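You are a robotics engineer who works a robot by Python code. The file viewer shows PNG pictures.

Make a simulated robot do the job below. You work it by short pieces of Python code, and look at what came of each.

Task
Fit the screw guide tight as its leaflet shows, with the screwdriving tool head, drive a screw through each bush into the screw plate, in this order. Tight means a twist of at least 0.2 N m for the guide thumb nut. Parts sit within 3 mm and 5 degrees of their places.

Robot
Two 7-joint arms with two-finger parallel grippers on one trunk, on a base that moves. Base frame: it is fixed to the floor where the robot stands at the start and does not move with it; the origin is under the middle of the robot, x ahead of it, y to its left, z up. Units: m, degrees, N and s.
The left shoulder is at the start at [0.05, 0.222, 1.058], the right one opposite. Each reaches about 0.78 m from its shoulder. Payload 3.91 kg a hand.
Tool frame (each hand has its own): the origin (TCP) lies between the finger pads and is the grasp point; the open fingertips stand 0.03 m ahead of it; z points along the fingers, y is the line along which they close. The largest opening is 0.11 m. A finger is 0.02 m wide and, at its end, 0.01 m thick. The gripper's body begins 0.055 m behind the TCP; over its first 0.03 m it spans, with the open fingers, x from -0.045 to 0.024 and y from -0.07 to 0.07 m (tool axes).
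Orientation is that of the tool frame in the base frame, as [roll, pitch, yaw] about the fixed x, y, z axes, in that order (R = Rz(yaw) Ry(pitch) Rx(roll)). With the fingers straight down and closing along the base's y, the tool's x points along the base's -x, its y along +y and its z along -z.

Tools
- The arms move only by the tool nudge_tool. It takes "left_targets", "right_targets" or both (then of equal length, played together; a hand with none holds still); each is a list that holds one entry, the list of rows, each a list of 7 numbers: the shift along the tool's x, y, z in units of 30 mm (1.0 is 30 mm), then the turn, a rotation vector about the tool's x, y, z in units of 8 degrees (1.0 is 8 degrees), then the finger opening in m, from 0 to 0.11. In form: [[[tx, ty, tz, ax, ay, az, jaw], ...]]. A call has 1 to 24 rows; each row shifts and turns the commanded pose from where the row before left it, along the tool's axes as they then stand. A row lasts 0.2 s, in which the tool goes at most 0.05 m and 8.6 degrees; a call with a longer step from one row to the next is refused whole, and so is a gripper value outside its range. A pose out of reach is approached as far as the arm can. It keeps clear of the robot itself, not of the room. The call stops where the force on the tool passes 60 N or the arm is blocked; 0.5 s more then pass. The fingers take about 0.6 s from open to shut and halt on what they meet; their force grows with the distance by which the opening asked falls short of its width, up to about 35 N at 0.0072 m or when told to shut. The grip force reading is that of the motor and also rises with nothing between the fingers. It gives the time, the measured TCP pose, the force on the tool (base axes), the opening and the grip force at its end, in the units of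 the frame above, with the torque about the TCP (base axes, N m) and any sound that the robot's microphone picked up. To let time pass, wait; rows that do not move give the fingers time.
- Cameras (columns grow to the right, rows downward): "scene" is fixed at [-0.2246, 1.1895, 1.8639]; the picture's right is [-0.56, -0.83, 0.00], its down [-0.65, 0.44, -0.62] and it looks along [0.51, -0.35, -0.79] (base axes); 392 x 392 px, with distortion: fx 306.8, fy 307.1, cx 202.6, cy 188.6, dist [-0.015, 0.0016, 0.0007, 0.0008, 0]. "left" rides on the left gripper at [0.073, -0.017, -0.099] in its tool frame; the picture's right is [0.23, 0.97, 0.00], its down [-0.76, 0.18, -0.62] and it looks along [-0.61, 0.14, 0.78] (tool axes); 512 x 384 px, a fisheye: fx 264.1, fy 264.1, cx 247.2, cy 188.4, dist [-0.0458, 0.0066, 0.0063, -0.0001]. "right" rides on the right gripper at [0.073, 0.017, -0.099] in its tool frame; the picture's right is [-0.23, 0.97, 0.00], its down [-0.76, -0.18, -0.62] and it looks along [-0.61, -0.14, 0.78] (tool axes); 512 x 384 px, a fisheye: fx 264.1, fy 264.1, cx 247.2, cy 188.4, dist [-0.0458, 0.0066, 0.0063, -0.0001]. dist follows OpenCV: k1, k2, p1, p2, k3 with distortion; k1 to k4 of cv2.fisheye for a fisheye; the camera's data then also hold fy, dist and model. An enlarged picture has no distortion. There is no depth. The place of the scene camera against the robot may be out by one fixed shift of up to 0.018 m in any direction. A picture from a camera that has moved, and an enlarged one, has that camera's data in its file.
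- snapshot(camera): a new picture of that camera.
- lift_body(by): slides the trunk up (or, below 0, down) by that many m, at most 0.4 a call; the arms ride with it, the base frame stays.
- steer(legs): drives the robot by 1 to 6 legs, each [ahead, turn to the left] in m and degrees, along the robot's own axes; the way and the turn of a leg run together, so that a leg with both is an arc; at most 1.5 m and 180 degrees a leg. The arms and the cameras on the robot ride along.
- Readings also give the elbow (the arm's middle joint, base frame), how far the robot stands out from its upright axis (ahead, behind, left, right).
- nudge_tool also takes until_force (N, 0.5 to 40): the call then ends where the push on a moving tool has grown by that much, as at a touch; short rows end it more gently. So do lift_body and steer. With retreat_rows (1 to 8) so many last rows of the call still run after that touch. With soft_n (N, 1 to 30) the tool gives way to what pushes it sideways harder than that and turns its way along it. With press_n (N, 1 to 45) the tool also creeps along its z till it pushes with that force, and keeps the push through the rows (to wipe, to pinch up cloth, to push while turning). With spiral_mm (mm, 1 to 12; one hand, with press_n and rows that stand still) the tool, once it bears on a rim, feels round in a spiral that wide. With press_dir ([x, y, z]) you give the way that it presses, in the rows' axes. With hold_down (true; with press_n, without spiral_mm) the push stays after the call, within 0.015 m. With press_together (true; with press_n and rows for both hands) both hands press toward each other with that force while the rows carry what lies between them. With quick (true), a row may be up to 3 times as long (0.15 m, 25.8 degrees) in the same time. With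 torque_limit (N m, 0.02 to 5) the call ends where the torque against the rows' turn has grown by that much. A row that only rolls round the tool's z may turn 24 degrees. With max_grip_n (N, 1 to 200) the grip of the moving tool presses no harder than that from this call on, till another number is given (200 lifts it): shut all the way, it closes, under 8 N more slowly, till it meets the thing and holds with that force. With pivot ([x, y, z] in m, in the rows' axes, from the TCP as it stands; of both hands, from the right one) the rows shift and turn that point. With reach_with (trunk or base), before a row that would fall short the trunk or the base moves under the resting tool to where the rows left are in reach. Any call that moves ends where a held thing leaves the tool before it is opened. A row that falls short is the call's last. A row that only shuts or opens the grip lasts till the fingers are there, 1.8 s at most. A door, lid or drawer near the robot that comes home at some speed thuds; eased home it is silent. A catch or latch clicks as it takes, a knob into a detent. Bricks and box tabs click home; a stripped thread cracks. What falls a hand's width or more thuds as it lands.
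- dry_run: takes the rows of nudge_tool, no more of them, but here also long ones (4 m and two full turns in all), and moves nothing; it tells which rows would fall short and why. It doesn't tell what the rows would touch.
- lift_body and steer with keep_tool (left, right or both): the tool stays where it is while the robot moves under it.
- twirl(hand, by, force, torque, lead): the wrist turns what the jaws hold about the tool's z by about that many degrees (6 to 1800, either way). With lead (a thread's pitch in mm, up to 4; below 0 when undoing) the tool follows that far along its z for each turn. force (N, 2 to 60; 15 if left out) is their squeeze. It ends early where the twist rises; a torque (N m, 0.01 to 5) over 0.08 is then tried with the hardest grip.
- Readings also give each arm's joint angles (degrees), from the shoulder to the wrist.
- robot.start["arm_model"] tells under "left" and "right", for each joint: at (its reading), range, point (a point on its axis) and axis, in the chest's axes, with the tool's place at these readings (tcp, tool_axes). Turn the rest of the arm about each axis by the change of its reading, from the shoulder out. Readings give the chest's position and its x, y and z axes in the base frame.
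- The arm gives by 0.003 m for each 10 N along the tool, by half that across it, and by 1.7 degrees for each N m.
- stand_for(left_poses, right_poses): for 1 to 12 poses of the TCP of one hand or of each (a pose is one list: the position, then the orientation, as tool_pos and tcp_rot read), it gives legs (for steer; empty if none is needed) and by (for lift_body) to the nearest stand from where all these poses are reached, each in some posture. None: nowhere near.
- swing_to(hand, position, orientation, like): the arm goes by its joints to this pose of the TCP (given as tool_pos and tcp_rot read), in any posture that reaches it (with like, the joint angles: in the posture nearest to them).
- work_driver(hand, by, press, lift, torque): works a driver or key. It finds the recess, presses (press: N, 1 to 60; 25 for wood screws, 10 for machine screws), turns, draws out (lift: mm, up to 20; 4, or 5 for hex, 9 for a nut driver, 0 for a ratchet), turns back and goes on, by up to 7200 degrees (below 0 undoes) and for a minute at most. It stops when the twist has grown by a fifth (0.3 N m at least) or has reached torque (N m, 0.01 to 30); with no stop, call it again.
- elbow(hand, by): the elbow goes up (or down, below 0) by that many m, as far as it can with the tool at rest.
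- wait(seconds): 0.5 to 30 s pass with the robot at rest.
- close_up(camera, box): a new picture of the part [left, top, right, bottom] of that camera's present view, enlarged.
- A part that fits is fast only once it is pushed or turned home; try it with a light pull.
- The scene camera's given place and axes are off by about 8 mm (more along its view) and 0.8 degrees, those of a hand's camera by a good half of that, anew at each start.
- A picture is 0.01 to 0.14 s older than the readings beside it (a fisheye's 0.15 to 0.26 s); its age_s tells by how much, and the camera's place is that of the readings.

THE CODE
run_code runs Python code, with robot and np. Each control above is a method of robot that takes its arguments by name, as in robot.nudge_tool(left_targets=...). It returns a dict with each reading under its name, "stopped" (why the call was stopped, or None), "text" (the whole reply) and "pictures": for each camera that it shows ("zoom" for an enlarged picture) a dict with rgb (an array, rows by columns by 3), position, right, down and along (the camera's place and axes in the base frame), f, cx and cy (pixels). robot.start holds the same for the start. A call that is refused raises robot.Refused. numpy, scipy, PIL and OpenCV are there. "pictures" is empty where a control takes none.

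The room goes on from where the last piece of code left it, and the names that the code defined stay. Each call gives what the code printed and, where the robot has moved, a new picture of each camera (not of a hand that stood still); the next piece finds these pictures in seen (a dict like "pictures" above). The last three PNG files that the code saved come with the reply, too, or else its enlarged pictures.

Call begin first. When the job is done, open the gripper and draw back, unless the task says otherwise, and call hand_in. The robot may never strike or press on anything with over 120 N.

Request:
begin()

```text
The code runs in /workdir/runs/start0.
t: 0.0
left_tool_pos: [0.2612, 0.3846, 1.1336]
left_tcp_rot: [-179.9, 0.0, 180.0]
left_force: [-0.9, 0.0, 0.1]
left_moment: [-0.01, 0.02, 0.01]
left_grip_width: 0.11
left_gripper_force: 0.0
left_joint angles: [21.4, 121.3, 11.7, 107.9, 131.3, -110.1, 22.8]
left_elbow: [0.0108, 0.4748, 1.2137]
right_tool_pos: [0.3392, 0.0454, 1.1813]
right_tcp_rot: [-180.0, 0.0, -179.9]
right_force: [0.3, 0.0, -0.3]
right_moment: [-0.02, -0.01, -0.01]
right_grip_width: 0.11
right_gripper_force: 0.1
right_joint angles: [126.6, 0.5, -73.5, 69.7, -58.1, 115.2, -98.0]
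right_elbow: [0.2887, -0.2054, 1.2408]
trunk travel left (down, up): [-0.3, 0.182]
robot x, y, heading: [0.0015, 0.0005, 0.2]
stands out: [0.383, 0.293, 0.546, 0.293]
chest position: [-0.0002, -0.0001, 1.0591]
chest axes: [[1.0, 0.0, 0.0], [0.0, 1.0, 0.0], [0.0, 0.0, 1.0]]
at 0 s; pictures: scene, right, left
```

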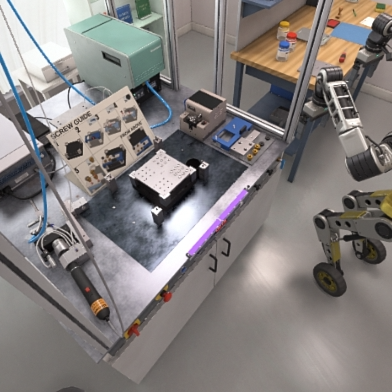

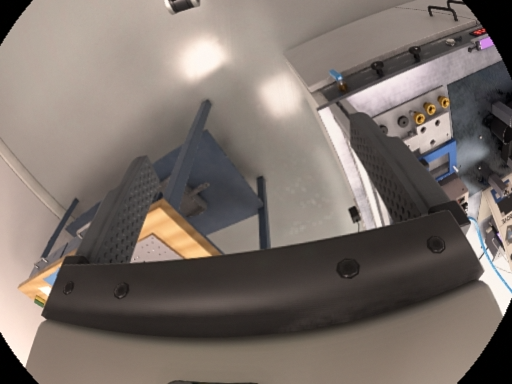

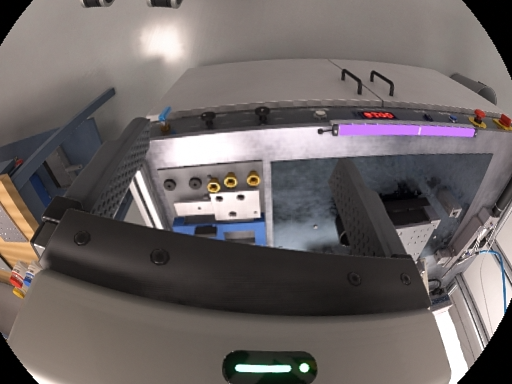

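```python
print(robot.start.keys())
for k,v in robot.start['pictures'].items():
    print(k,{a:b for a,b in v.items() if a!='rgb'})
print(robot.start['arm_model'])
r1=robot.close_up(camera='scene',box=[45,85,165,205])
r2=robot.close_up(camera='scene',box=[170,80,280,190])
r3=robot.close_up(camera='scene',box=[115,135,225,245])
print(r1['text'])
```

```text
dict_keys(['stopped', 'text', 't', 'left_tool_pos', 'left_tcp_rot', 'left_force', 'left_moment', 'left_grip_width', 'left_gripper_force', 'left_joint angles', 'left_elbow', 'right_tool_pos', 'right_tcp_rot', 'right_force', 'right_moment', 'right_grip_width', 'right_gripper_force', 'right_joint angles', 'right_elbow', 'trunk travel left (down, up)', 'robot x, y, heading', 'stands out', 'chest position', 'chest axes', 'pictures', 'arm_model'])
scene {'position': array([-0.2246,  1.1895,  1.8639]), 'right': array([-0.563 , -0.8265,  0.    ]), 'down': array([-0.6512,  0.4436, -0.6158]), 'along': array([ 0.509 , -0.3467, -0.7879]), 'f': 306.8, 'cx': 202.6, 'cy': 188.6, 'fy': 307.1, 'dist': array([-0.015 ,  0.0016,  0.0007,  0.0008,  0.    ]), 'model': 'radial', 'age_s': 0.093}
right {'position': array([0.2657, 0.0619, 1.2816]), 'right': array([2.262e-01, 9.740e-01, 6.000e-04]), 'down': array([ 0.7619, -0.1773,  0.623 ]), 'along': array([ 0.6069, -0.1405, -0.7822]), 'f': 264.1, 'cx': 247.2, 'cy': 188.4, 'fy': 264.1, 'dist': array([-0.0458,  0.0066,  0.0063, -0.0001]), 'model': 'fisheye', 'age_s': 0.186}
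left {'position': array([0.1887, 0.368 , 1.2332]), 'right': array([-2.278e-01,  9.738e-01, -3.000e-04]), 'down': array([0.7609, 0.1783, 0.6239]), 'along': array([ 0.6076,  0.1419, -0.7814]), 'f': 264.1, 'cx': 247.2, 'cy': 188.4, 'fy': 264.1, 'dist': array([-0.0458,  0.0066,  0.0063, -0.0001]), 'model': 'fisheye', 'age_s': 0.205}
{'left': {'at': [21.35, 121.33, 11.72, 107.95, 131.35, -110.11, 22.79], 'range': [[-66.0, 170.0], [-23.0, 147.0], [-147.0, 147.0], [2.0, 144.0], [-164.0, 164.0], [-115.0, 115.0], [-172.0, 172.0]], 'point': [[0.05, 0.1578, 0.0], [0.05, 0.2222, 0.0], [0.0331, 0.2985, 0.0432], [0.0106, 0.4743, 0.1545], [0.0921, 0.4564, 0.1986], [0.2616, 0.3852, 0.2659], [0.2616, 0.3852, 0.2109]], 'axis': [[0.0, -1.0, 0.0], [0.9314, 0.0, 0.3641], [0.1893, -0.8542, -0.4843], [0.4937, 0.5091, -0.705], [-0.8658, 0.3637, -0.3437], [-0.3873, -0.9219, 0.0], [0.0001, 0.0, 1.0]], 'slides': [False, False, False, False, False, False, False], 'tcp': [0.2616, 0.3852, 0.0759], 'tool_axes': [[-1.0, 0.0, 0.0001], [0.0, 1.0, 0.0], [-0.0001, 0.0, -1.0]]}, 'right': {'at': [126.6, 0.53, -73.53, 69.7, -58.1, 115.16, -98.05], 'range': [[-66.0, 170.0], [-23.0, 147.0], [-147.0, 147.0], [2.0, 144.0], [-164.0, 164.0], [-115.0, 115.0], [-172.0, 172.0]], 'point': [[0.05, -0.1578, 0.0], [0.05, -0.2222, 0.0], [0.1217, -0.2231, 0.0532], [0.2857, -0.2058, 0.1821], [0.3135, -0.13, 0.2308], [0.3384, 0.0455, 0.3141], [0.3384, 0.0455, 0.2591]], 'axis': [[0.0, -1.0, 0.0], [0.5962, 0.0, -0.8029], [0.8028, -0.0092, 0.5961], [-0.5738, -0.2835, 0.7683], [0.1267, 0.8961, 0.4253], [-0.9902, 0.14, 0.0], [0.0001, 0.0001, -1.0]], 'slides': [False, False, False, False, False, False, False], 'tcp': [0.3384, 0.0455, 0.1241], 'tool_axes': [[-1.0, 0.0, -0.0001], [0.0, 1.0, 0.0001], [0.0001, 0.0001, -1.0]]}}
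3.24 times; it has an f, cx and cy of its own
at 0 s; pictures: 002_zoom.png, 003_zoom.png, 004_zoom.png
```

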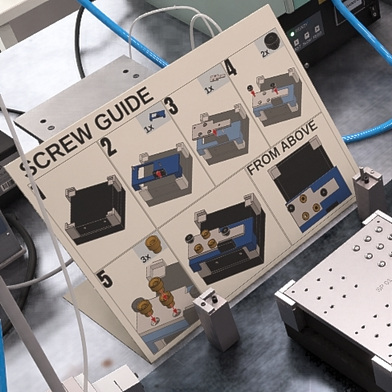

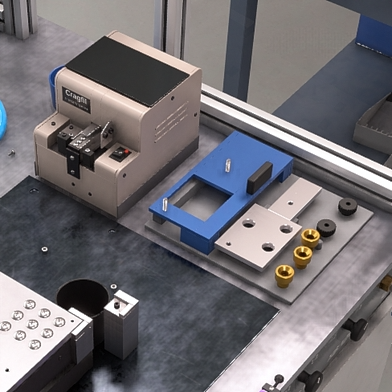

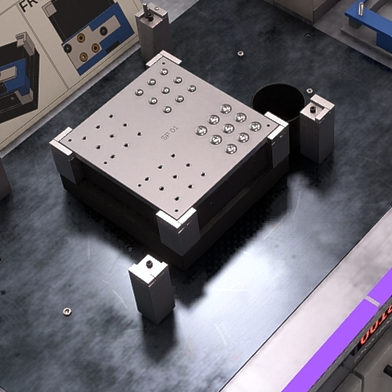

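```python
r1=robot.close_up(camera='scene',box=[50,100,115,165])
r2=robot.close_up(camera='scene',box=[95,90,160,155])
r3=robot.close_up(camera='scene',box=[25,215,135,325])
```

```text
at 0 s; pictures: 005_zoom.png, 006_zoom.png, 007_zoom.png
```

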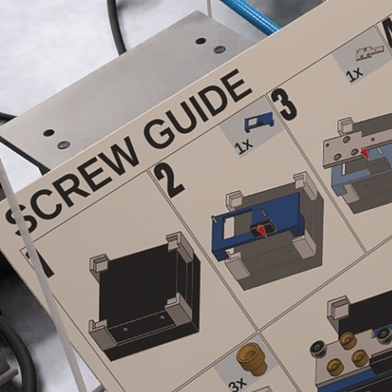

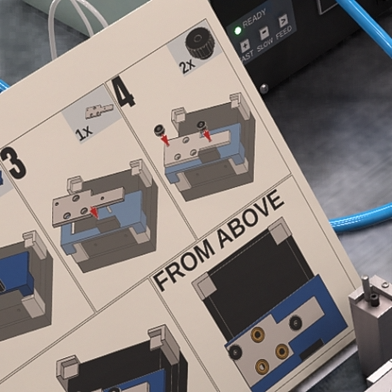

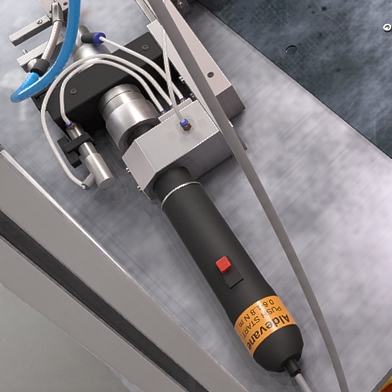

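```python
import cv2, numpy as np, time
from PIL import Image
from scipy.spatial.transform import Rotation as Rot
np.set_printoptions(precision=4,suppress=True,linewidth=160)
def ray(p,u,v):
    fx=p['f'];fy=p.get('fy',fx)
    K=np.array([[fx,0,p['cx']],[0,fy,p['cy']],[0,0,1.]])
    pt=np.array([[[u,v]]],float)
    m=p.get('model')
    if m=='fisheye': x,y=cv2.fisheye.undistortPoints(pt,K,np.array(p['dist'],float))[0,0]
    elif m=='radial': x,y=cv2.undistortPoints(pt,K,np.array(p['dist'],float))[0,0]
    else: x,y=(u-p['cx'])/fx,(v-p['cy'])/fy
    d=np.array(p['right'])*x+np.array(p['down'])*y+np.array(p['along'])
    return np.array(p['position']),d/np.linalg.norm(d)
def proj(p,X):
    X=np.atleast_2d(np.array(X,float))-np.array(p['position'])
    c=np.stack([X@np.array(p['right']),X@np.array(p['down']),X@np.array(p['along'])],1)
    fx=p['f'];fy=p.get('fy',fx);m=p.get('model')
    if m=='fisheye':
        r=np.hypot(c[:,0],c[:,1])+1e-12;th=np.arctan2(r,c[:,2]);k=p['dist']
        td=th*(1+k[0]*th**2+k[1]*th**4+k[2]*th**6+k[3]*th**8)
        x=c[:,0]/r*td;y=c[:,1]/r*td
    else:
        x=c[:,0]/c[:,2];y=c[:,1]/c[:,2]
        if m=='radial':
            k1,k2,p1,p2,k3=p['dist'];r2=x*x+y*y;s=1+k1*r2+k2*r2**2+k3*r2**3
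            x,y=x*s+2*p1*x*y+p2*(r2+2*x*x),y*s+p1*(r2+2*y*y)+2*p2*x*y
    return np.stack([x*fx+p['cx'],y*fy+p['cy']],1)
def onz(p,u,v,z):
    o,d=ray(p,u,v);return o+d*(z-o[2])/d[2]
def tri(obs):
    A=np.zeros((3,3));b=np.zeros(3);rs=[]
    for p,u,v in obs:
        o,d=ray(p,u,v);M=np.eye(3)-np.outer(d,d);A+=M;b+=M@o;rs.append((o,M))
    X=np.linalg.solve(A,b)
    return X,[round(float(np.linalg.norm(M@(X-o)))*1000,1) for o,M in rs]
S0=robot.start['pictures']
zs=robot.close_up(camera='scene',box=[215,115,275,175])['pictures']['zoom']
zl=robot.close_up(camera='left',box=[150,140,290,245])['pictures']['zoom']
print({a:b for a,b in zs.items() if a!='rgb'},zs['rgb'].shape)
print({a:b for a,b in zl.items() if a!='rgb'},zl['rgb'].shape)
```

```text
{'position': array([-0.2246,  1.1895,  1.8639]), 'right': array([-0.563 , -0.8265,  0.    ]), 'down': array([-0.6512,  0.4436, -0.6158]), 'along': array([ 0.509 , -0.3467, -0.7879]), 'f': 2003.1, 'cx': -81.2, 'cy': 480.8, 'age_s': 0.093} (392, 392, 3)
{'position': array([0.1887, 0.368 , 1.2332]), 'right': array([-0.2278,  0.9738, -0.0003]), 'down': array([0.7609, 0.1783, 0.6239]), 'along': array([ 0.6076,  0.1419, -0.7814]), 'f': 910.8, 'cx': 360.2, 'cy': 240.2, 'age_s': 0.205} (512, 512, 3)
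at 0 s; pictures: 008_zoom.png, 009_zoom.png
```

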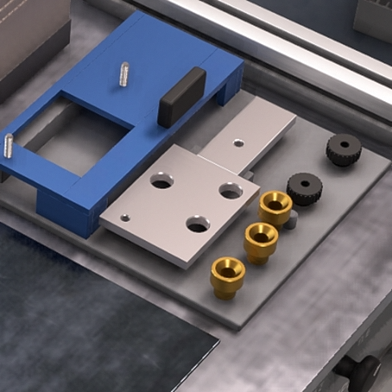

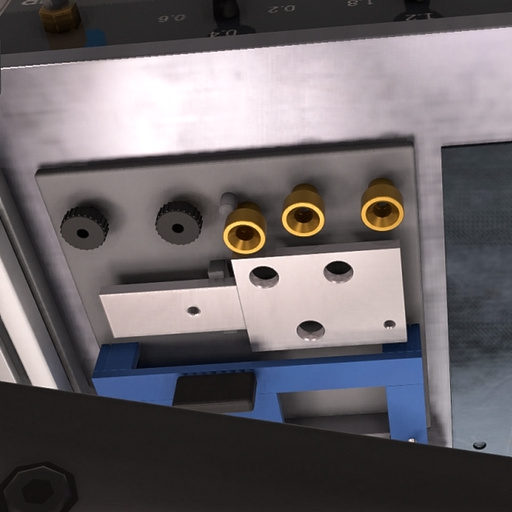

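```python
for n,a,b in [('b1',(228,270),(382,212)),('b2',(261,236),(303,218)),('b3',(275,203),(244,237)),('n1',(305,184),(178,228)),('n2',(344,145),(83,233)),('h',(239,143),(194,311)),('h2',(125,217),(390,324)),('mat',(220,341),(441,146))]:
    print(n,tri([(zs,*a),(zl,*b)]))
sc=S0['scene']
```

```text
b1 (array([0.4752, 0.4474, 0.8346]), [1.2, 1.2])
b2 (array([0.4881, 0.4062, 0.8353]), [1.6, 1.6])
b3 (array([0.5073, 0.3768, 0.8368]), [1.7, 1.7])
n1 (array([0.5148, 0.34  , 0.8301]), [1.6, 1.6])
n2 (array([0.5294, 0.2888, 0.8314]), [1.7, 1.7])
h (array([0.5718, 0.3563, 0.8353]), [1.0, 1.0])
h2 (array([0.5598, 0.4734, 0.8317]), [0.4, 0.4])
mat (array([0.4458, 0.4744, 0.8033]), [1.2, 1.2])
at 0 s; pictures: none, as the robot has not moved
```

```python
def topview(p,z,x0,x1,y0,y1,res,name=None,grid=None):
    # picture: up=+x, left=+y
    xs=np.arange(x1,x0,-res);ys=np.arange(y1,y0,-res)
    Y,X=np.meshgrid(ys,xs)
    uv=proj(p,np.stack([X.ravel(),Y.ravel(),np.full(X.size,z)],1)).astype(np.float32)
    im=cv2.remap(np.ascontiguousarray(p['rgb']),uv[:,0].reshape(X.shape),uv[:,1].reshape(X.shape),cv2.INTER_CUBIC)
    if grid:
        for gx in np.arange(np.ceil(x0/grid)*grid,x1,grid):
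            r=int(round((x1-gx)/res));cv2.line(im,(0,r),(12,r),(255,0,0),1);cv2.putText(im,'%.2f'%gx,(14,r+4),0,0.4,(255,0,0),1)
            for gy in np.arange(np.ceil(y0/grid)*grid,y1,grid):
                c=int(round((y1-gy)/res));cv2.drawMarker(im,(c,r),(0,255,0),0,5,1)
        for gy in np.arange(np.ceil(y0/grid)*grid,y1,grid):
            c=int(round((y1-gy)/res));cv2.putText(im,'%.2f'%gy,(c-14,12),0,0.4,(255,0,0),1)
    if name: Image.fromarray(im).save(name)
    return im
topview(sc,0.805,0.1,1.5,-0.1,1.7,0.002,'top.png',0.1)
Image.fromarray(sc['rgb']).resize((980,980),Image.BICUBIC).save('sc.png')
```

```text
at 0 s; pictures: top.png, sc.png
```

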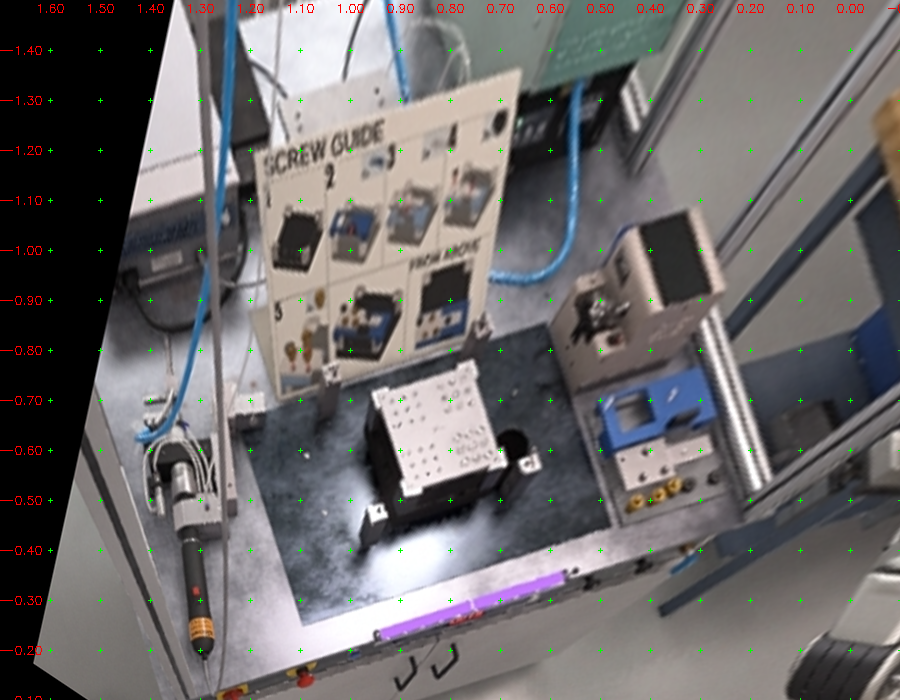

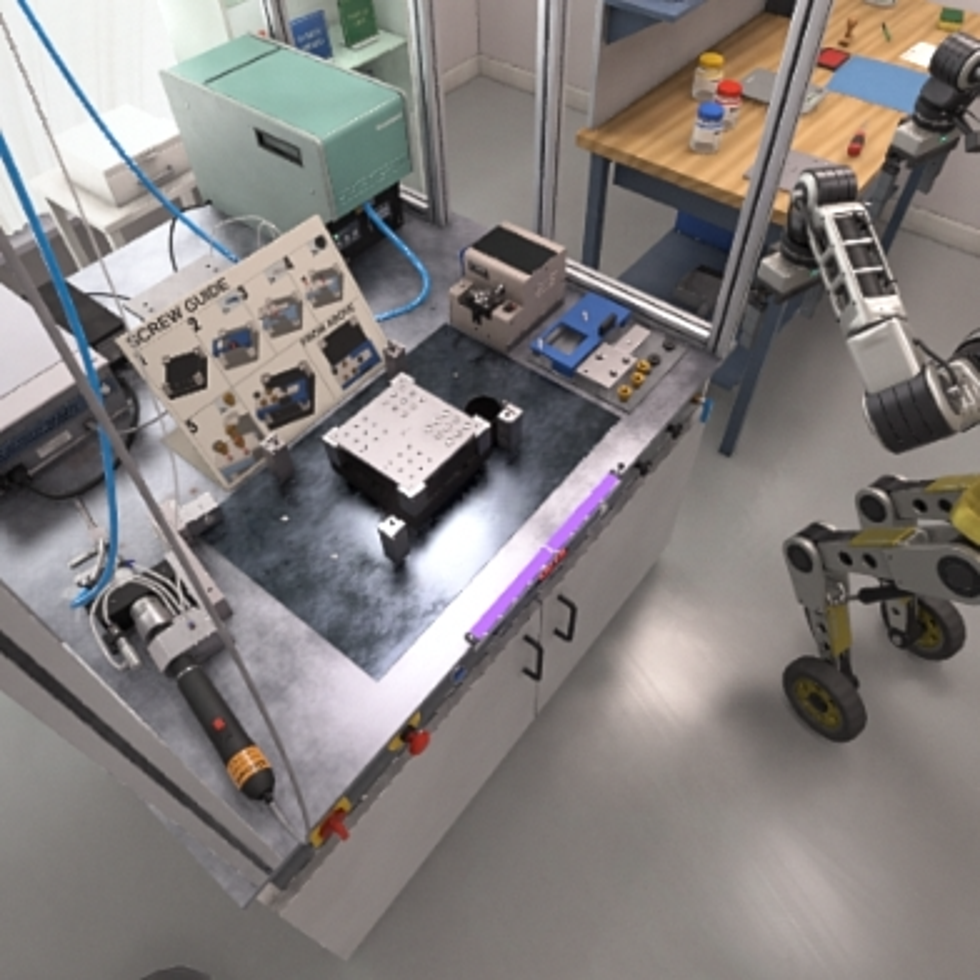

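```python
def zoom(cam,box,name=None,scale=2):
    p=robot.close_up(camera=cam,box=[int(b) for b in box])['pictures']['zoom']
    if name:
        im=Image.fromarray(p['rgb'])
        if scale!=1: im=im.resize((im.width*scale,im.height*scale),Image.BICUBIC)
        im.save(name)
    return p
za=zoom('scene',[20,195,105,280],'a.png')
zb=zoom('scene',[60,270,150,360],'b.png')
zc=zoom('scene',[170,85,235,150],'c.png')
print(onz(sc,70,388,0), onz(sc,70,388,0.5))
```

```text
[0.2896 1.6657 0.    ] [0.1517 1.538  0.5   ]
at 0 s; pictures: a.png, b.png, c.png
```

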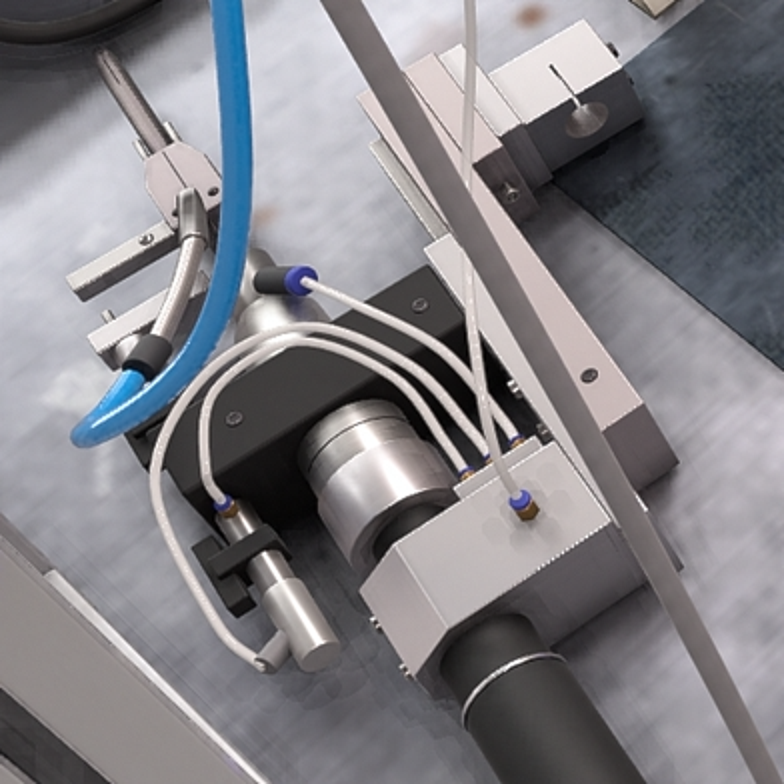

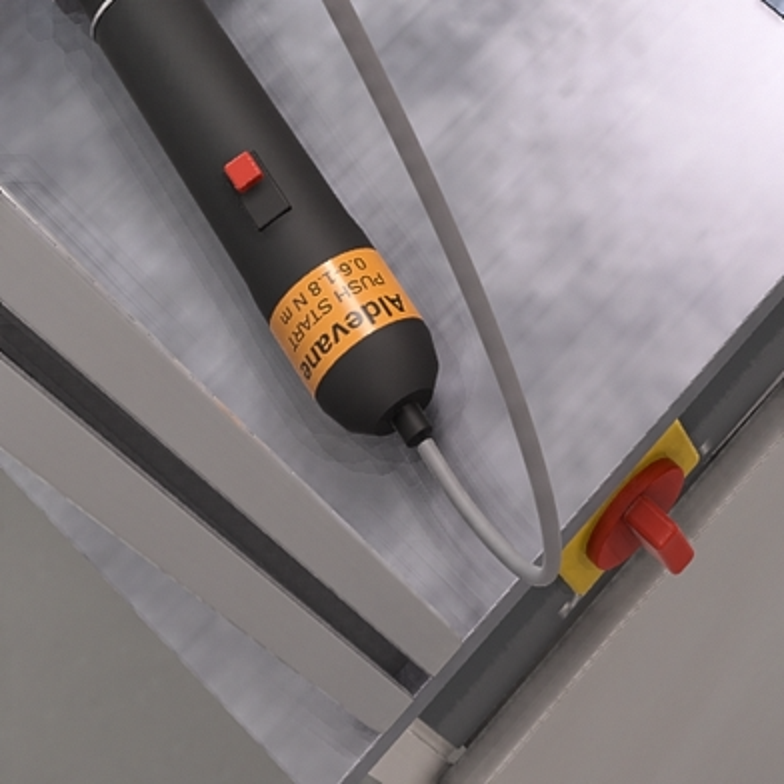

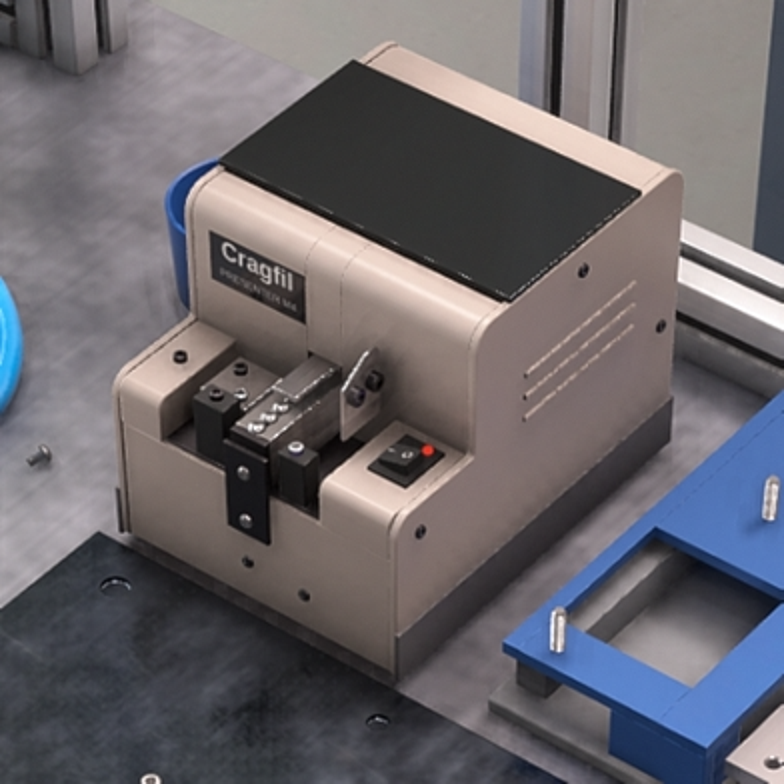

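```python
ST=dict(robot.start); PICS={}
JAW={'left':0.11,'right':0.11}
def upd(r):
    for k,v in r.items():
        if k not in('pictures','text'): ST[k]=v
    for k,v in r.get('pictures',{}).items(): PICS[k]=v
    return r
def eul(e): return Rot.from_euler('xyz',e,degrees=True).as_matrix()
def toeul(R): return Rot.from_matrix(R).as_euler('xyz',degrees=True)
def pose(h): return np.array(ST[h+'_tool_pos'],float),eul(ST[h+'_tcp_rot'])
def Rz(a): return Rot.from_euler('z',a,degrees=True).as_matrix()
def Ry(a): return Rot.from_euler('y',a,degrees=True).as_matrix()
def Rx(a): return Rot.from_euler('x',a,degrees=True).as_matrix()
DOWN=np.diag([-1.,1,-1])
def mkrows(p0,R0,p1,R1,jaw,step=0.03,astep=7,n=None):
    rv=Rot.from_matrix(R0.T@R1).as_rotvec()
    if n is None: n=max(1,int(np.ceil(np.linalg.norm(p1-p0)/step)),int(np.ceil(np.degrees(np.linalg.norm(rv))/astep)))
    rows=[];R=R0.copy();dR=Rot.from_rotvec(rv/n).as_matrix()
    for i in range(n):
        t=R.T@(p1-p0)/n
        rows.append([float(x) for x in t/0.03]+[float(x) for x in np.degrees(rv/n)/8]+[float(jaw)])
        R=R@dR
    return rows
def rep(h=None):
    for k in ([h] if h else ['left','right']):
        print(k,'t',ST['t'],'pos',ST[k+'_tool_pos'],'rot',ST[k+'_tcp_rot'],'F',ST[k+'_force'],'M',ST[k+'_moment'],'w',ST[k+'_grip_width'],'gf',ST[k+'_gripper_force'],'q',ST[k+'_joint angles'],'stop',ST['stopped'])
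def nudge(h,rows,**kw):
    r=upd(robot.nudge_tool(**{h+'_targets':[rows]},**kw));JAW[h]=rows[-1][6];return r
def move(h,p=None,R=None,jaw=None,step=0.03,astep=7,d=None,quiet=False,**kw):
    p0,R0=pose(h)
    p=p0 if p is None else np.array(p,float)
    if d is not None: p=p+np.array(d,float)
    R=R0 if R is None else R
    jaw=JAW[h] if jaw is None else jaw
    rows=mkrows(p0,R0,p,R,jaw,step,astep)
    for i in range(0,len(rows),24):
        r=nudge(h,rows[i:i+24],**kw)
        if r['stopped']: break
    if not quiet: rep(h)
    e=np.linalg.norm(pose(h)[0]-p)
    if e>0.004 and not quiet: print('  miss %.4f'%e,[l for l in r['text'].split('\n') if ':' not in l[:32]])
    return r
def dry(h,p,R):
    p0,R0=pose(h)
    rows=mkrows(p0,R0,np.array(p,float),R,JAW[h],0.04,8)
    if len(rows)>24: rows=mkrows(p0,R0,np.array(p,float),R,JAW[h],n=24)
    return robot.dry_run(**{h+'_targets':[rows]})['text']
print(dry('left',[0.24,0.385,1.2],Rz(70)@Ry(-25)@DOWN))
```

```text
every row is in reach
at 0 s; pictures: scene
```

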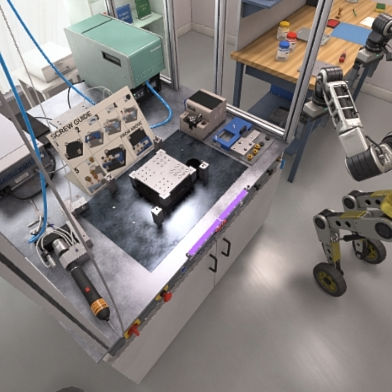

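```python
r=move('left',[0.24,0.385,1.2],Rz(70)@Ry(-25)@DOWN)
print(r['text'])
```

```text
left t 2.7 pos [0.2412, 0.3852, 1.1982] rot [179.9, 25.2, -110.1] F [0.5, 0.2, 0.1] M [0.03, 0.01, -0.03] w 0.11 gf 0.0 q [27.3, 140.5, 12.1, 111.4, 125.4, -106.2, 86.1] stop None
t: 2.7
left_tool_pos: [0.2412, 0.3852, 1.1982]
left_tcp_rot: [179.9, 25.2, -110.1]
left_force: [0.5, 0.2, 0.1]
left_moment: [0.03, 0.01, -0.03]
left_grip_width: 0.11
left_gripper_force: 0.0
left_joint angles: [27.3, 140.5, 12.1, 111.4, 125.4, -106.2, 86.1]
left_elbow: [-0.0369, 0.4123, 1.2697]
right_tool_pos: [0.3391, 0.0454, 1.1813]
right_tcp_rot: [-180.0, 0.0, -179.9]
right_force: [0.0, -0.5, 0.2]
right_moment: [-0.03, 0.01, -0.02]
right_grip_width: 0.11
right_gripper_force: 0.1
right_joint angles: [126.6, 0.6, -73.5, 69.8, -58.1, 115.1, -98.0]
right_elbow: [0.2887, -0.2054, 1.2408]
left joints allow a turn about the tool's z of: [260.0, -90.0]
trunk travel left (down, up): [-0.3, 0.182]
robot x, y, heading: [0.0015, 0.0005, 0.2]
stands out: [0.383, 0.293, 0.48, 0.293]
chest position: [-0.0003, -0.0001, 1.0595]
chest axes: [[1.0, 0.0, 0.0001], [0.0, 1.0, 0.0], [-0.0001, 0.0, 1.0]]
at 3 s; pictures: scene, left
```

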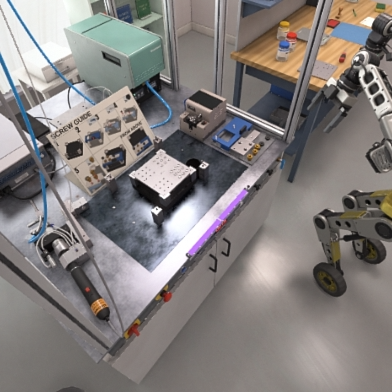

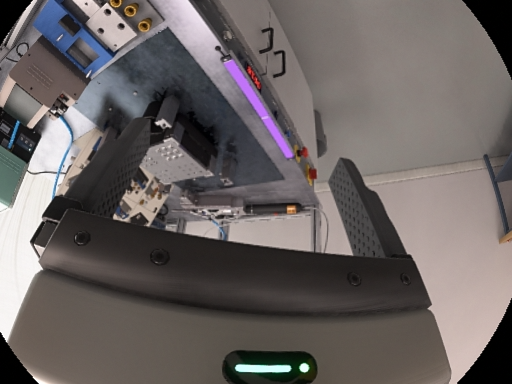

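```python
def save(p,name,scale=2,rot=False):
    im=Image.fromarray(p['rgb'])
    if scale!=1: im=im.resize((int(im.width*scale),int(im.height*scale)),Image.BICUBIC)
    if rot: im=im.rotate(180)
    im.save(name)
zl1=zoom('left',[170,130,340,260],'a.png')
zl2=zoom('left',[130,85,230,195],'b.png')
```

```text
at 3 s; pictures: a.png, b.png
```

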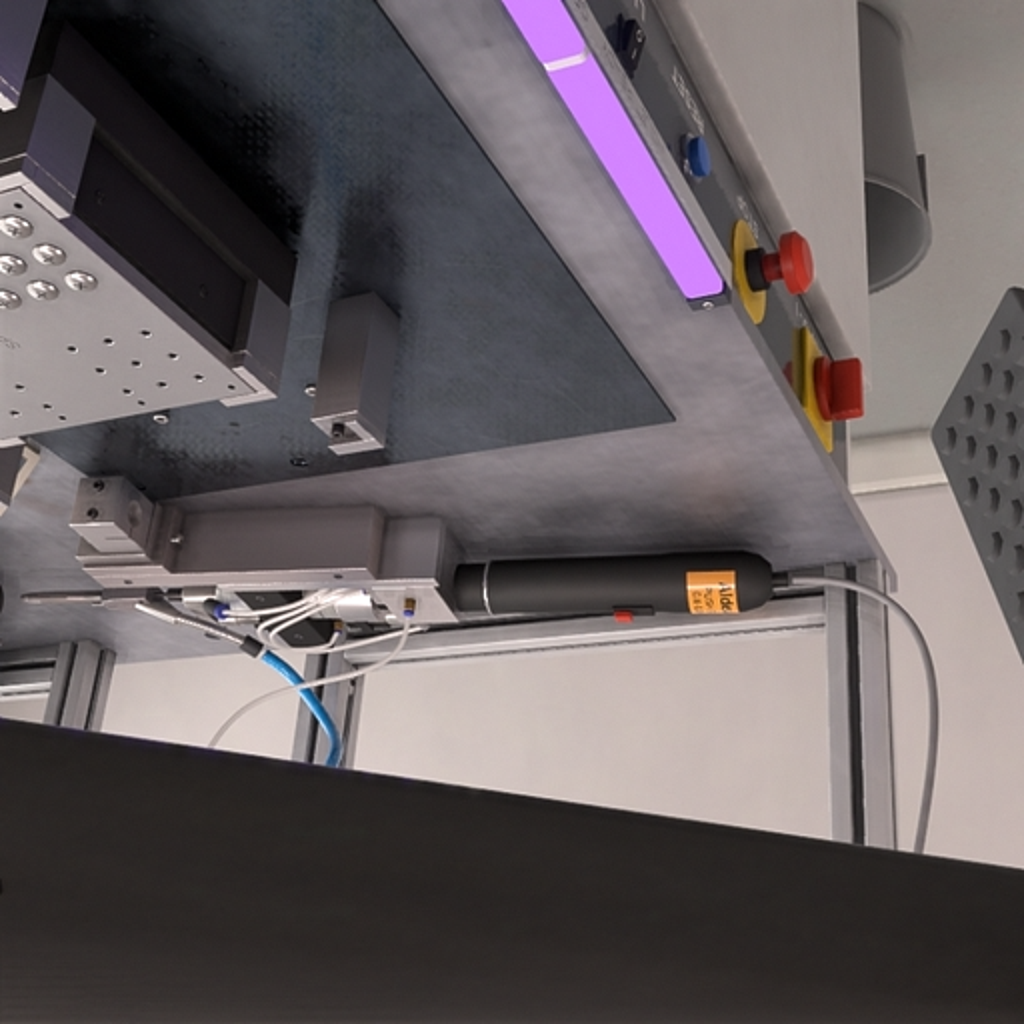

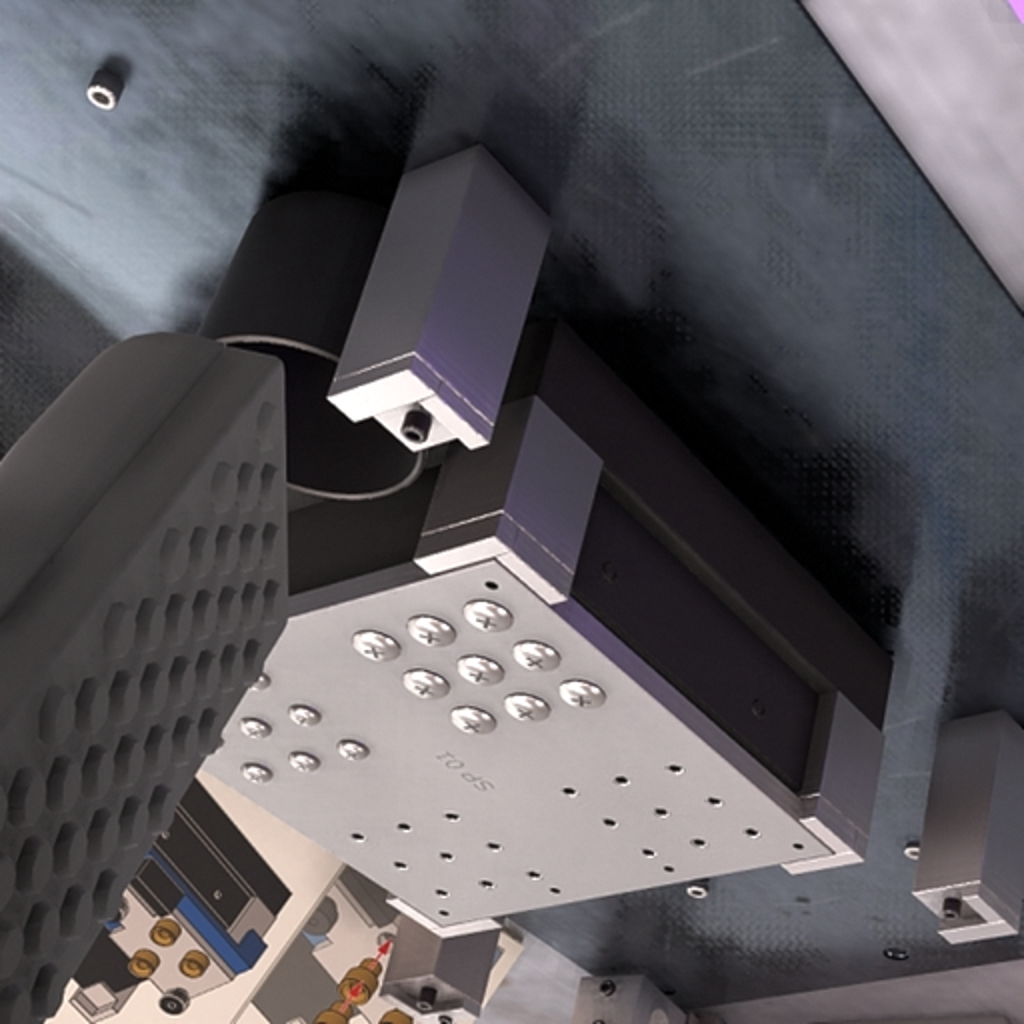

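```python
def P2(p,u,v,s=2): return (p,(u+0.5)/s-0.5,(v+0.5)/s-0.5)
zf=robot.close_up(camera='scene',box=[125,140,205,220])['pictures']['zoom'];save(zf,'a.png')
print('dimple',tri([P2(za,586,118),P2(zl1,137,512)]))
print('tip',tri([P2(za,103,50),P2(zl1,24,597)]))
print('red',tri([P2(zb,243,170),P2(zl1,623,617)]))
print('end',tri([P2(zb,420,437),P2(zl1,792,580)]))
print('blockcorner',tri([P2(za,585,20),P2(zl1,71,525)]))
```

```text
dimple (array([0.6313, 1.1934, 0.8316]), [3.4, 3.4])
tip (array([0.7887, 1.3611, 0.8343]), [3.2, 3.2])
red (array([0.2873, 1.3018, 0.8552]), [3.5, 3.5])
end (array([0.1673, 1.2872, 0.8277]), [4.4, 4.4])
blockcorner (array([0.6684, 1.1742, 0.8513]), [2.0, 2.0])
at 3 s; pictures: a.png
```

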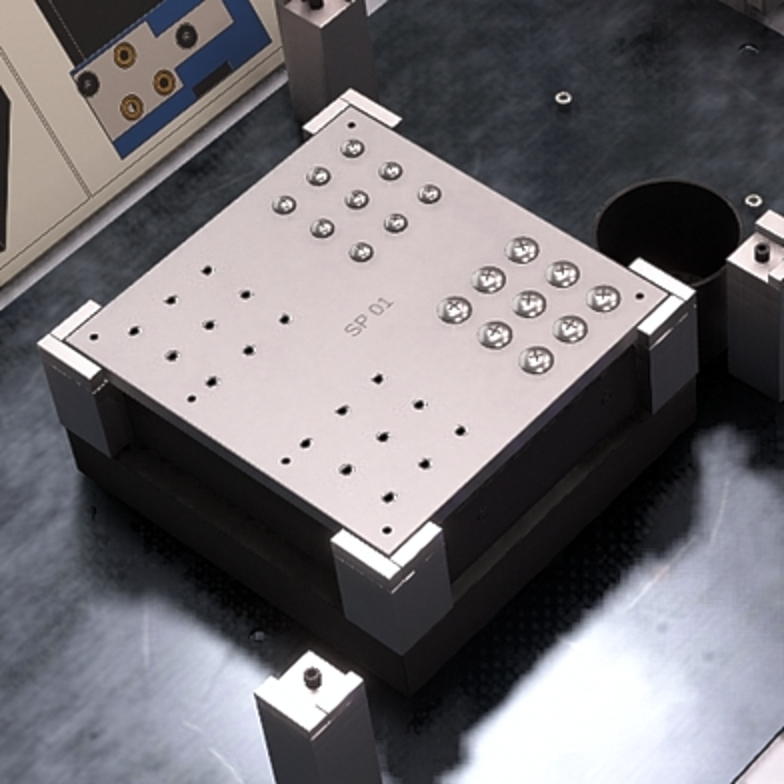

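```python
pts={}
for n,a,b in [('FR',(640,296),(491,585)),('FL',(387,530),(798,846)),('BL',(94,337),(444,912)),('h_in',(378,379),(570,791))]:
    X,e=tri([P2(zf,*a),P2(zl2,*b)]);pts[n]=X;print(n,X,e)
d=pts['FL']-pts['FR'];print(np.degrees(np.arctan2(d[1],d[0]))-90,np.linalg.norm(d))
d=pts['BL']-pts['FL'];print(np.degrees(np.arctan2(d[1],d[0])),np.linalg.norm(d))
TH=16.5
def uv(p): return Rz(-TH)@np.array(p,float)
for n,p in [('FR',pts['FR']),('FL',pts['FL']),('BL',pts['BL']),('block',[0.65,1.19,0.83]),('tip',[0.7887,1.3611,0.8343]),('end',[0.1673,1.2872,0.8277]),('b1',[0.4752,0.4474,0.8346]),('n2',[0.5294,0.2888,0.8314])]:
    print(n,uv(p))
for a in [(716,360),(265,900),(600,480),(400,735)]:
    print(a,uv(onz(sc,a[0]/2.5,a[1]/2.5,0.805)))
```

```text
FR [0.5131 0.7503 0.8947] [0.5, 0.5]
FL [0.4643 0.9031 0.8937] [0.6, 0.6]
BL [0.6222 0.9553 0.895 ] [1.0, 1.0]
h_in [0.5353 0.8667 0.8941] [0.5, 0.5]
17.73143341769027 0.16046505430621458
18.28781699280458 0.16638509682393426
FR [0.7051 0.5736 0.8947]
FL [0.7017 0.7341 0.8937]
BL [0.868  0.7393 0.895 ]
block [0.9612 0.9564 0.83  ]
tip [1.1428 1.081  0.8343]
end [0.526  1.1867 0.8277]
b1 [0.5827 0.294  0.8346]
n2 [0.5896 0.1265 0.8314]
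(716, 360) [0.5021 0.0842 0.805 ]
(265, 900) [0.4546 1.2659 0.805 ]
(600, 480) [0.5084 0.475  0.805 ]
(400, 735) [0.4679 1.0145 0.805 ]
at 3 s; pictures: none, as the robot has not moved
```

```python
TH=18.2
move('left',[0.27,0.30,1.2],DOWN)
r=upd(robot.steer(legs=[[0,108.0],[0.66,0],[0,-90]]))
print(r['text'])
print(uv([*ST['robot x, y, heading'][:2],0]))
```

```text
left t 5.4 pos [0.2696, 0.2996, 1.2033] rot [180.0, 0.3, -179.9] F [-0.4, 0.2, -0.5] M [0.0, -0.02, 0.02] w 0.11 gf 0.1 q [6.4, 133.1, 33.8, 100.0, 144.2, -111.5, 32.6] stop None
t: 17.3
left_tool_pos: [-0.0066, 0.9735, 1.2025]
left_tcp_rot: [180.0, 0.3, -163.7]
left_force: [-0.3, 0.6, -0.3]
left_moment: [-0.04, 0.01, 0.01]
left_grip_width: 0.11
left_gripper_force: 0.0
left_joint angles: [6.5, 133.1, 33.7, 100.1, 144.2, -111.5, 32.8]
left_elbow: [-0.2629, 1.0346, 1.2725]
right_tool_pos: [0.1308, 0.7477, 1.1821]
right_tcp_rot: [179.9, 0.0, -163.7]
right_force: [-0.1, 0.0, -0.7]
right_moment: [-0.01, -0.01, 0.02]
right_grip_width: 0.11
right_gripper_force: 0.1
right_joint angles: [126.5, 0.6, -73.5, 69.8, -58.2, 115.1, -98.1]
right_elbow: [0.1506, 0.4913, 1.2406]
trunk travel left (down, up): [-0.3, 0.182]
robot x, y, heading: [-0.1815, 0.611, 16.2]
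stands out: [0.384, 0.293, 0.507, 0.293]
chest position: [-0.1811, 0.6081, 1.0582]
chest axes: [[0.96, 0.28, 0.0001], [-0.28, 0.96, -0.0001], [-0.0001, 0.0001, 1.0]]
[0.0184 0.6371 0.    ]
at 17 s; pictures: scene, right, left
```

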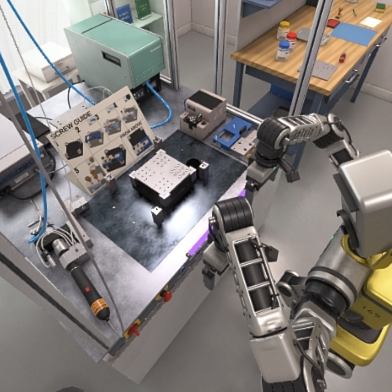

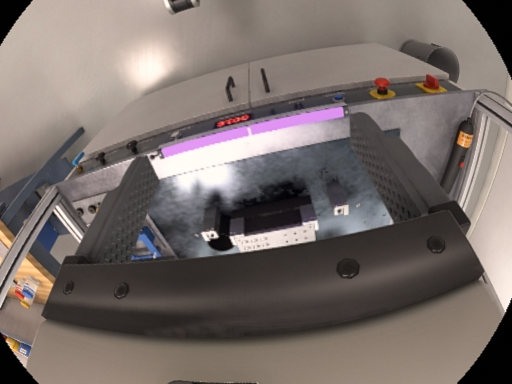

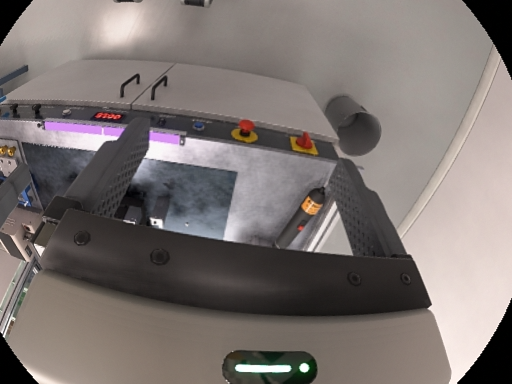

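```python
def B(u,v,z): return Rz(TH)@np.array([u,v,z],float)
def RB(yaw=0,tilt=0): return Rz(TH+yaw)@Ry(-tilt)@DOWN
p=zoom('right',[70,60,280,200]);save(p,'a.png',2,True)
p=zoom('right',[260,50,460,150]);save(p,'b.png',2,True)
print(uv(pose('right')[0]),uv(pose('left')[0]))
print(dry('right',B(0.55,0.66,1.2),RB(0,30)))
```

```text
[0.3578 0.6694 1.1821] [0.2978 0.9269 1.2025]
every row is in reach
at 17 s; pictures: scene, a.png, b.png
```

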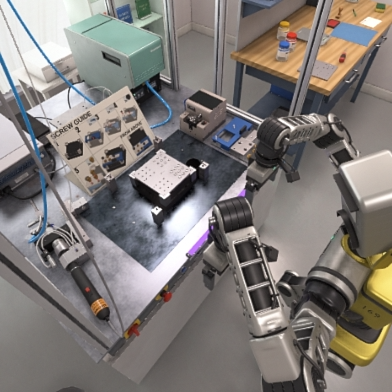

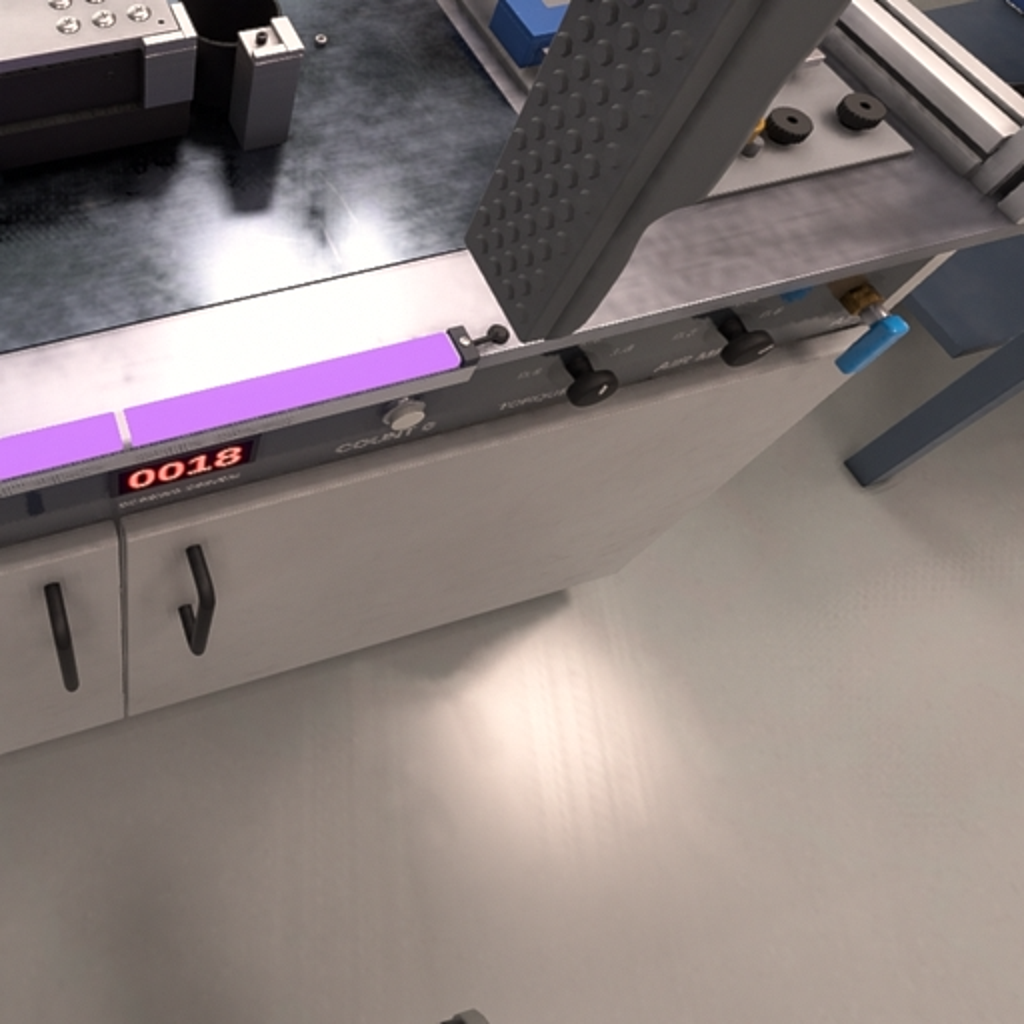

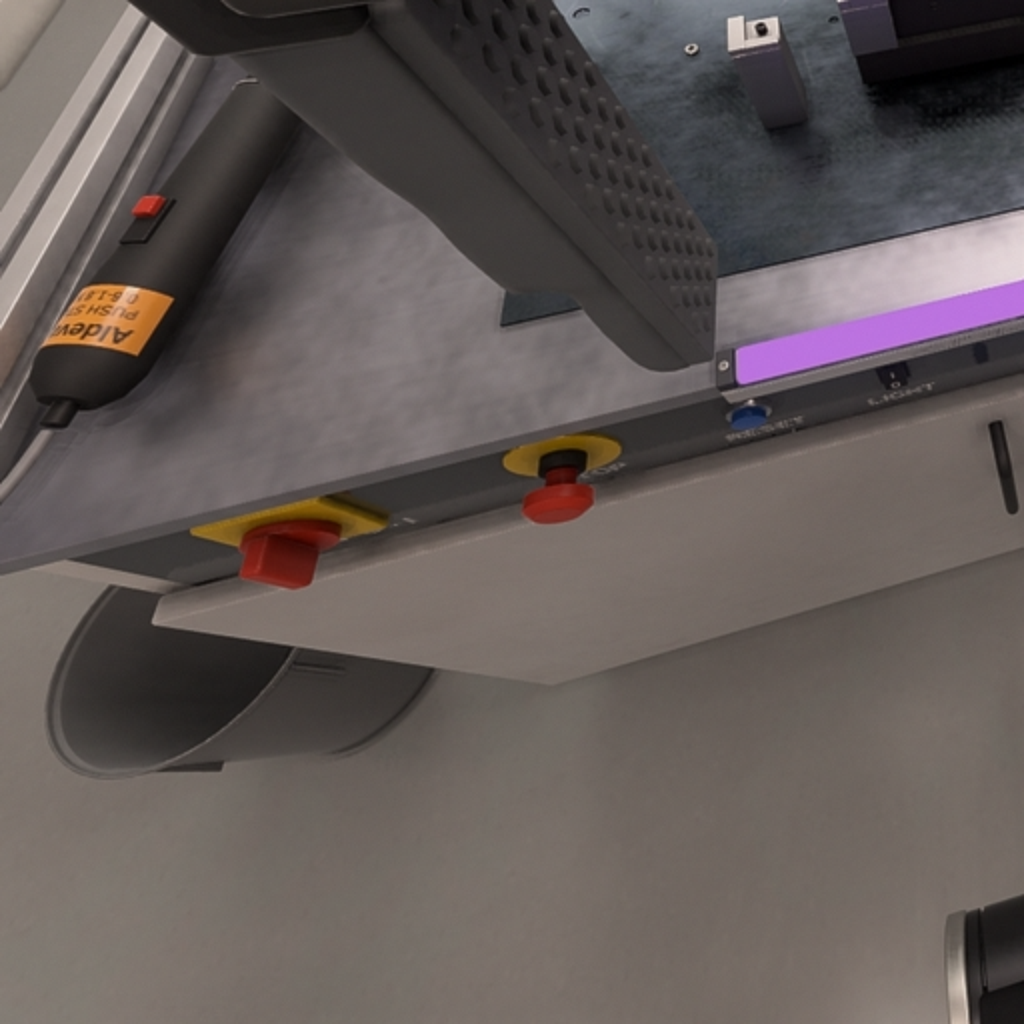

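```python
r=move('right',B(0.60,0.66,1.16),RB(0,38))
```

```text
right t 19.5 pos [0.3639, 0.8112, 1.1586] rot [-179.7, 37.7, -161.6] F [-0.7, -0.2, 0.7] M [0.04, 0.0, 0.03] w 0.11 gf 0.2 q [125.1, -4.9, -98.6, 48.7, -85.8, 81.3, -128.2] stop None
at 19 s; pictures: scene, right
```

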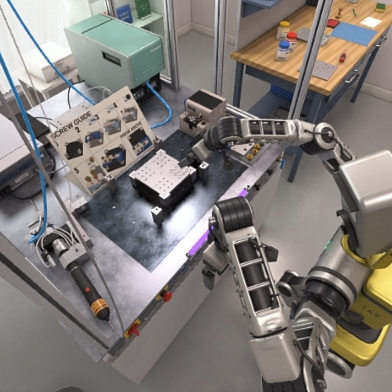

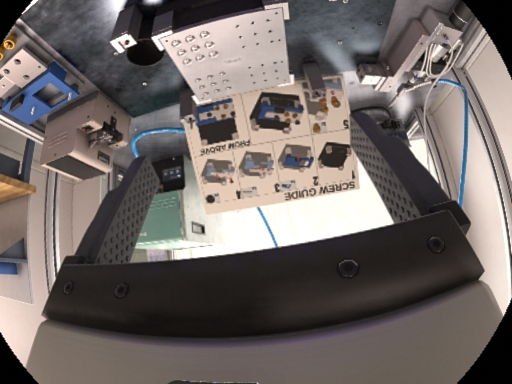

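```python
p=zoom('right',[180,70,365,215]);save(p,'a.png',2,True)
p=zoom('right',[190,85,310,150]);save(p,'b.png',2,True)
p=zoom('right',[275,130,360,200]);save(p,'c.png',2,True)
```

```text
at 19 s; pictures: a.png, b.png, c.png
```

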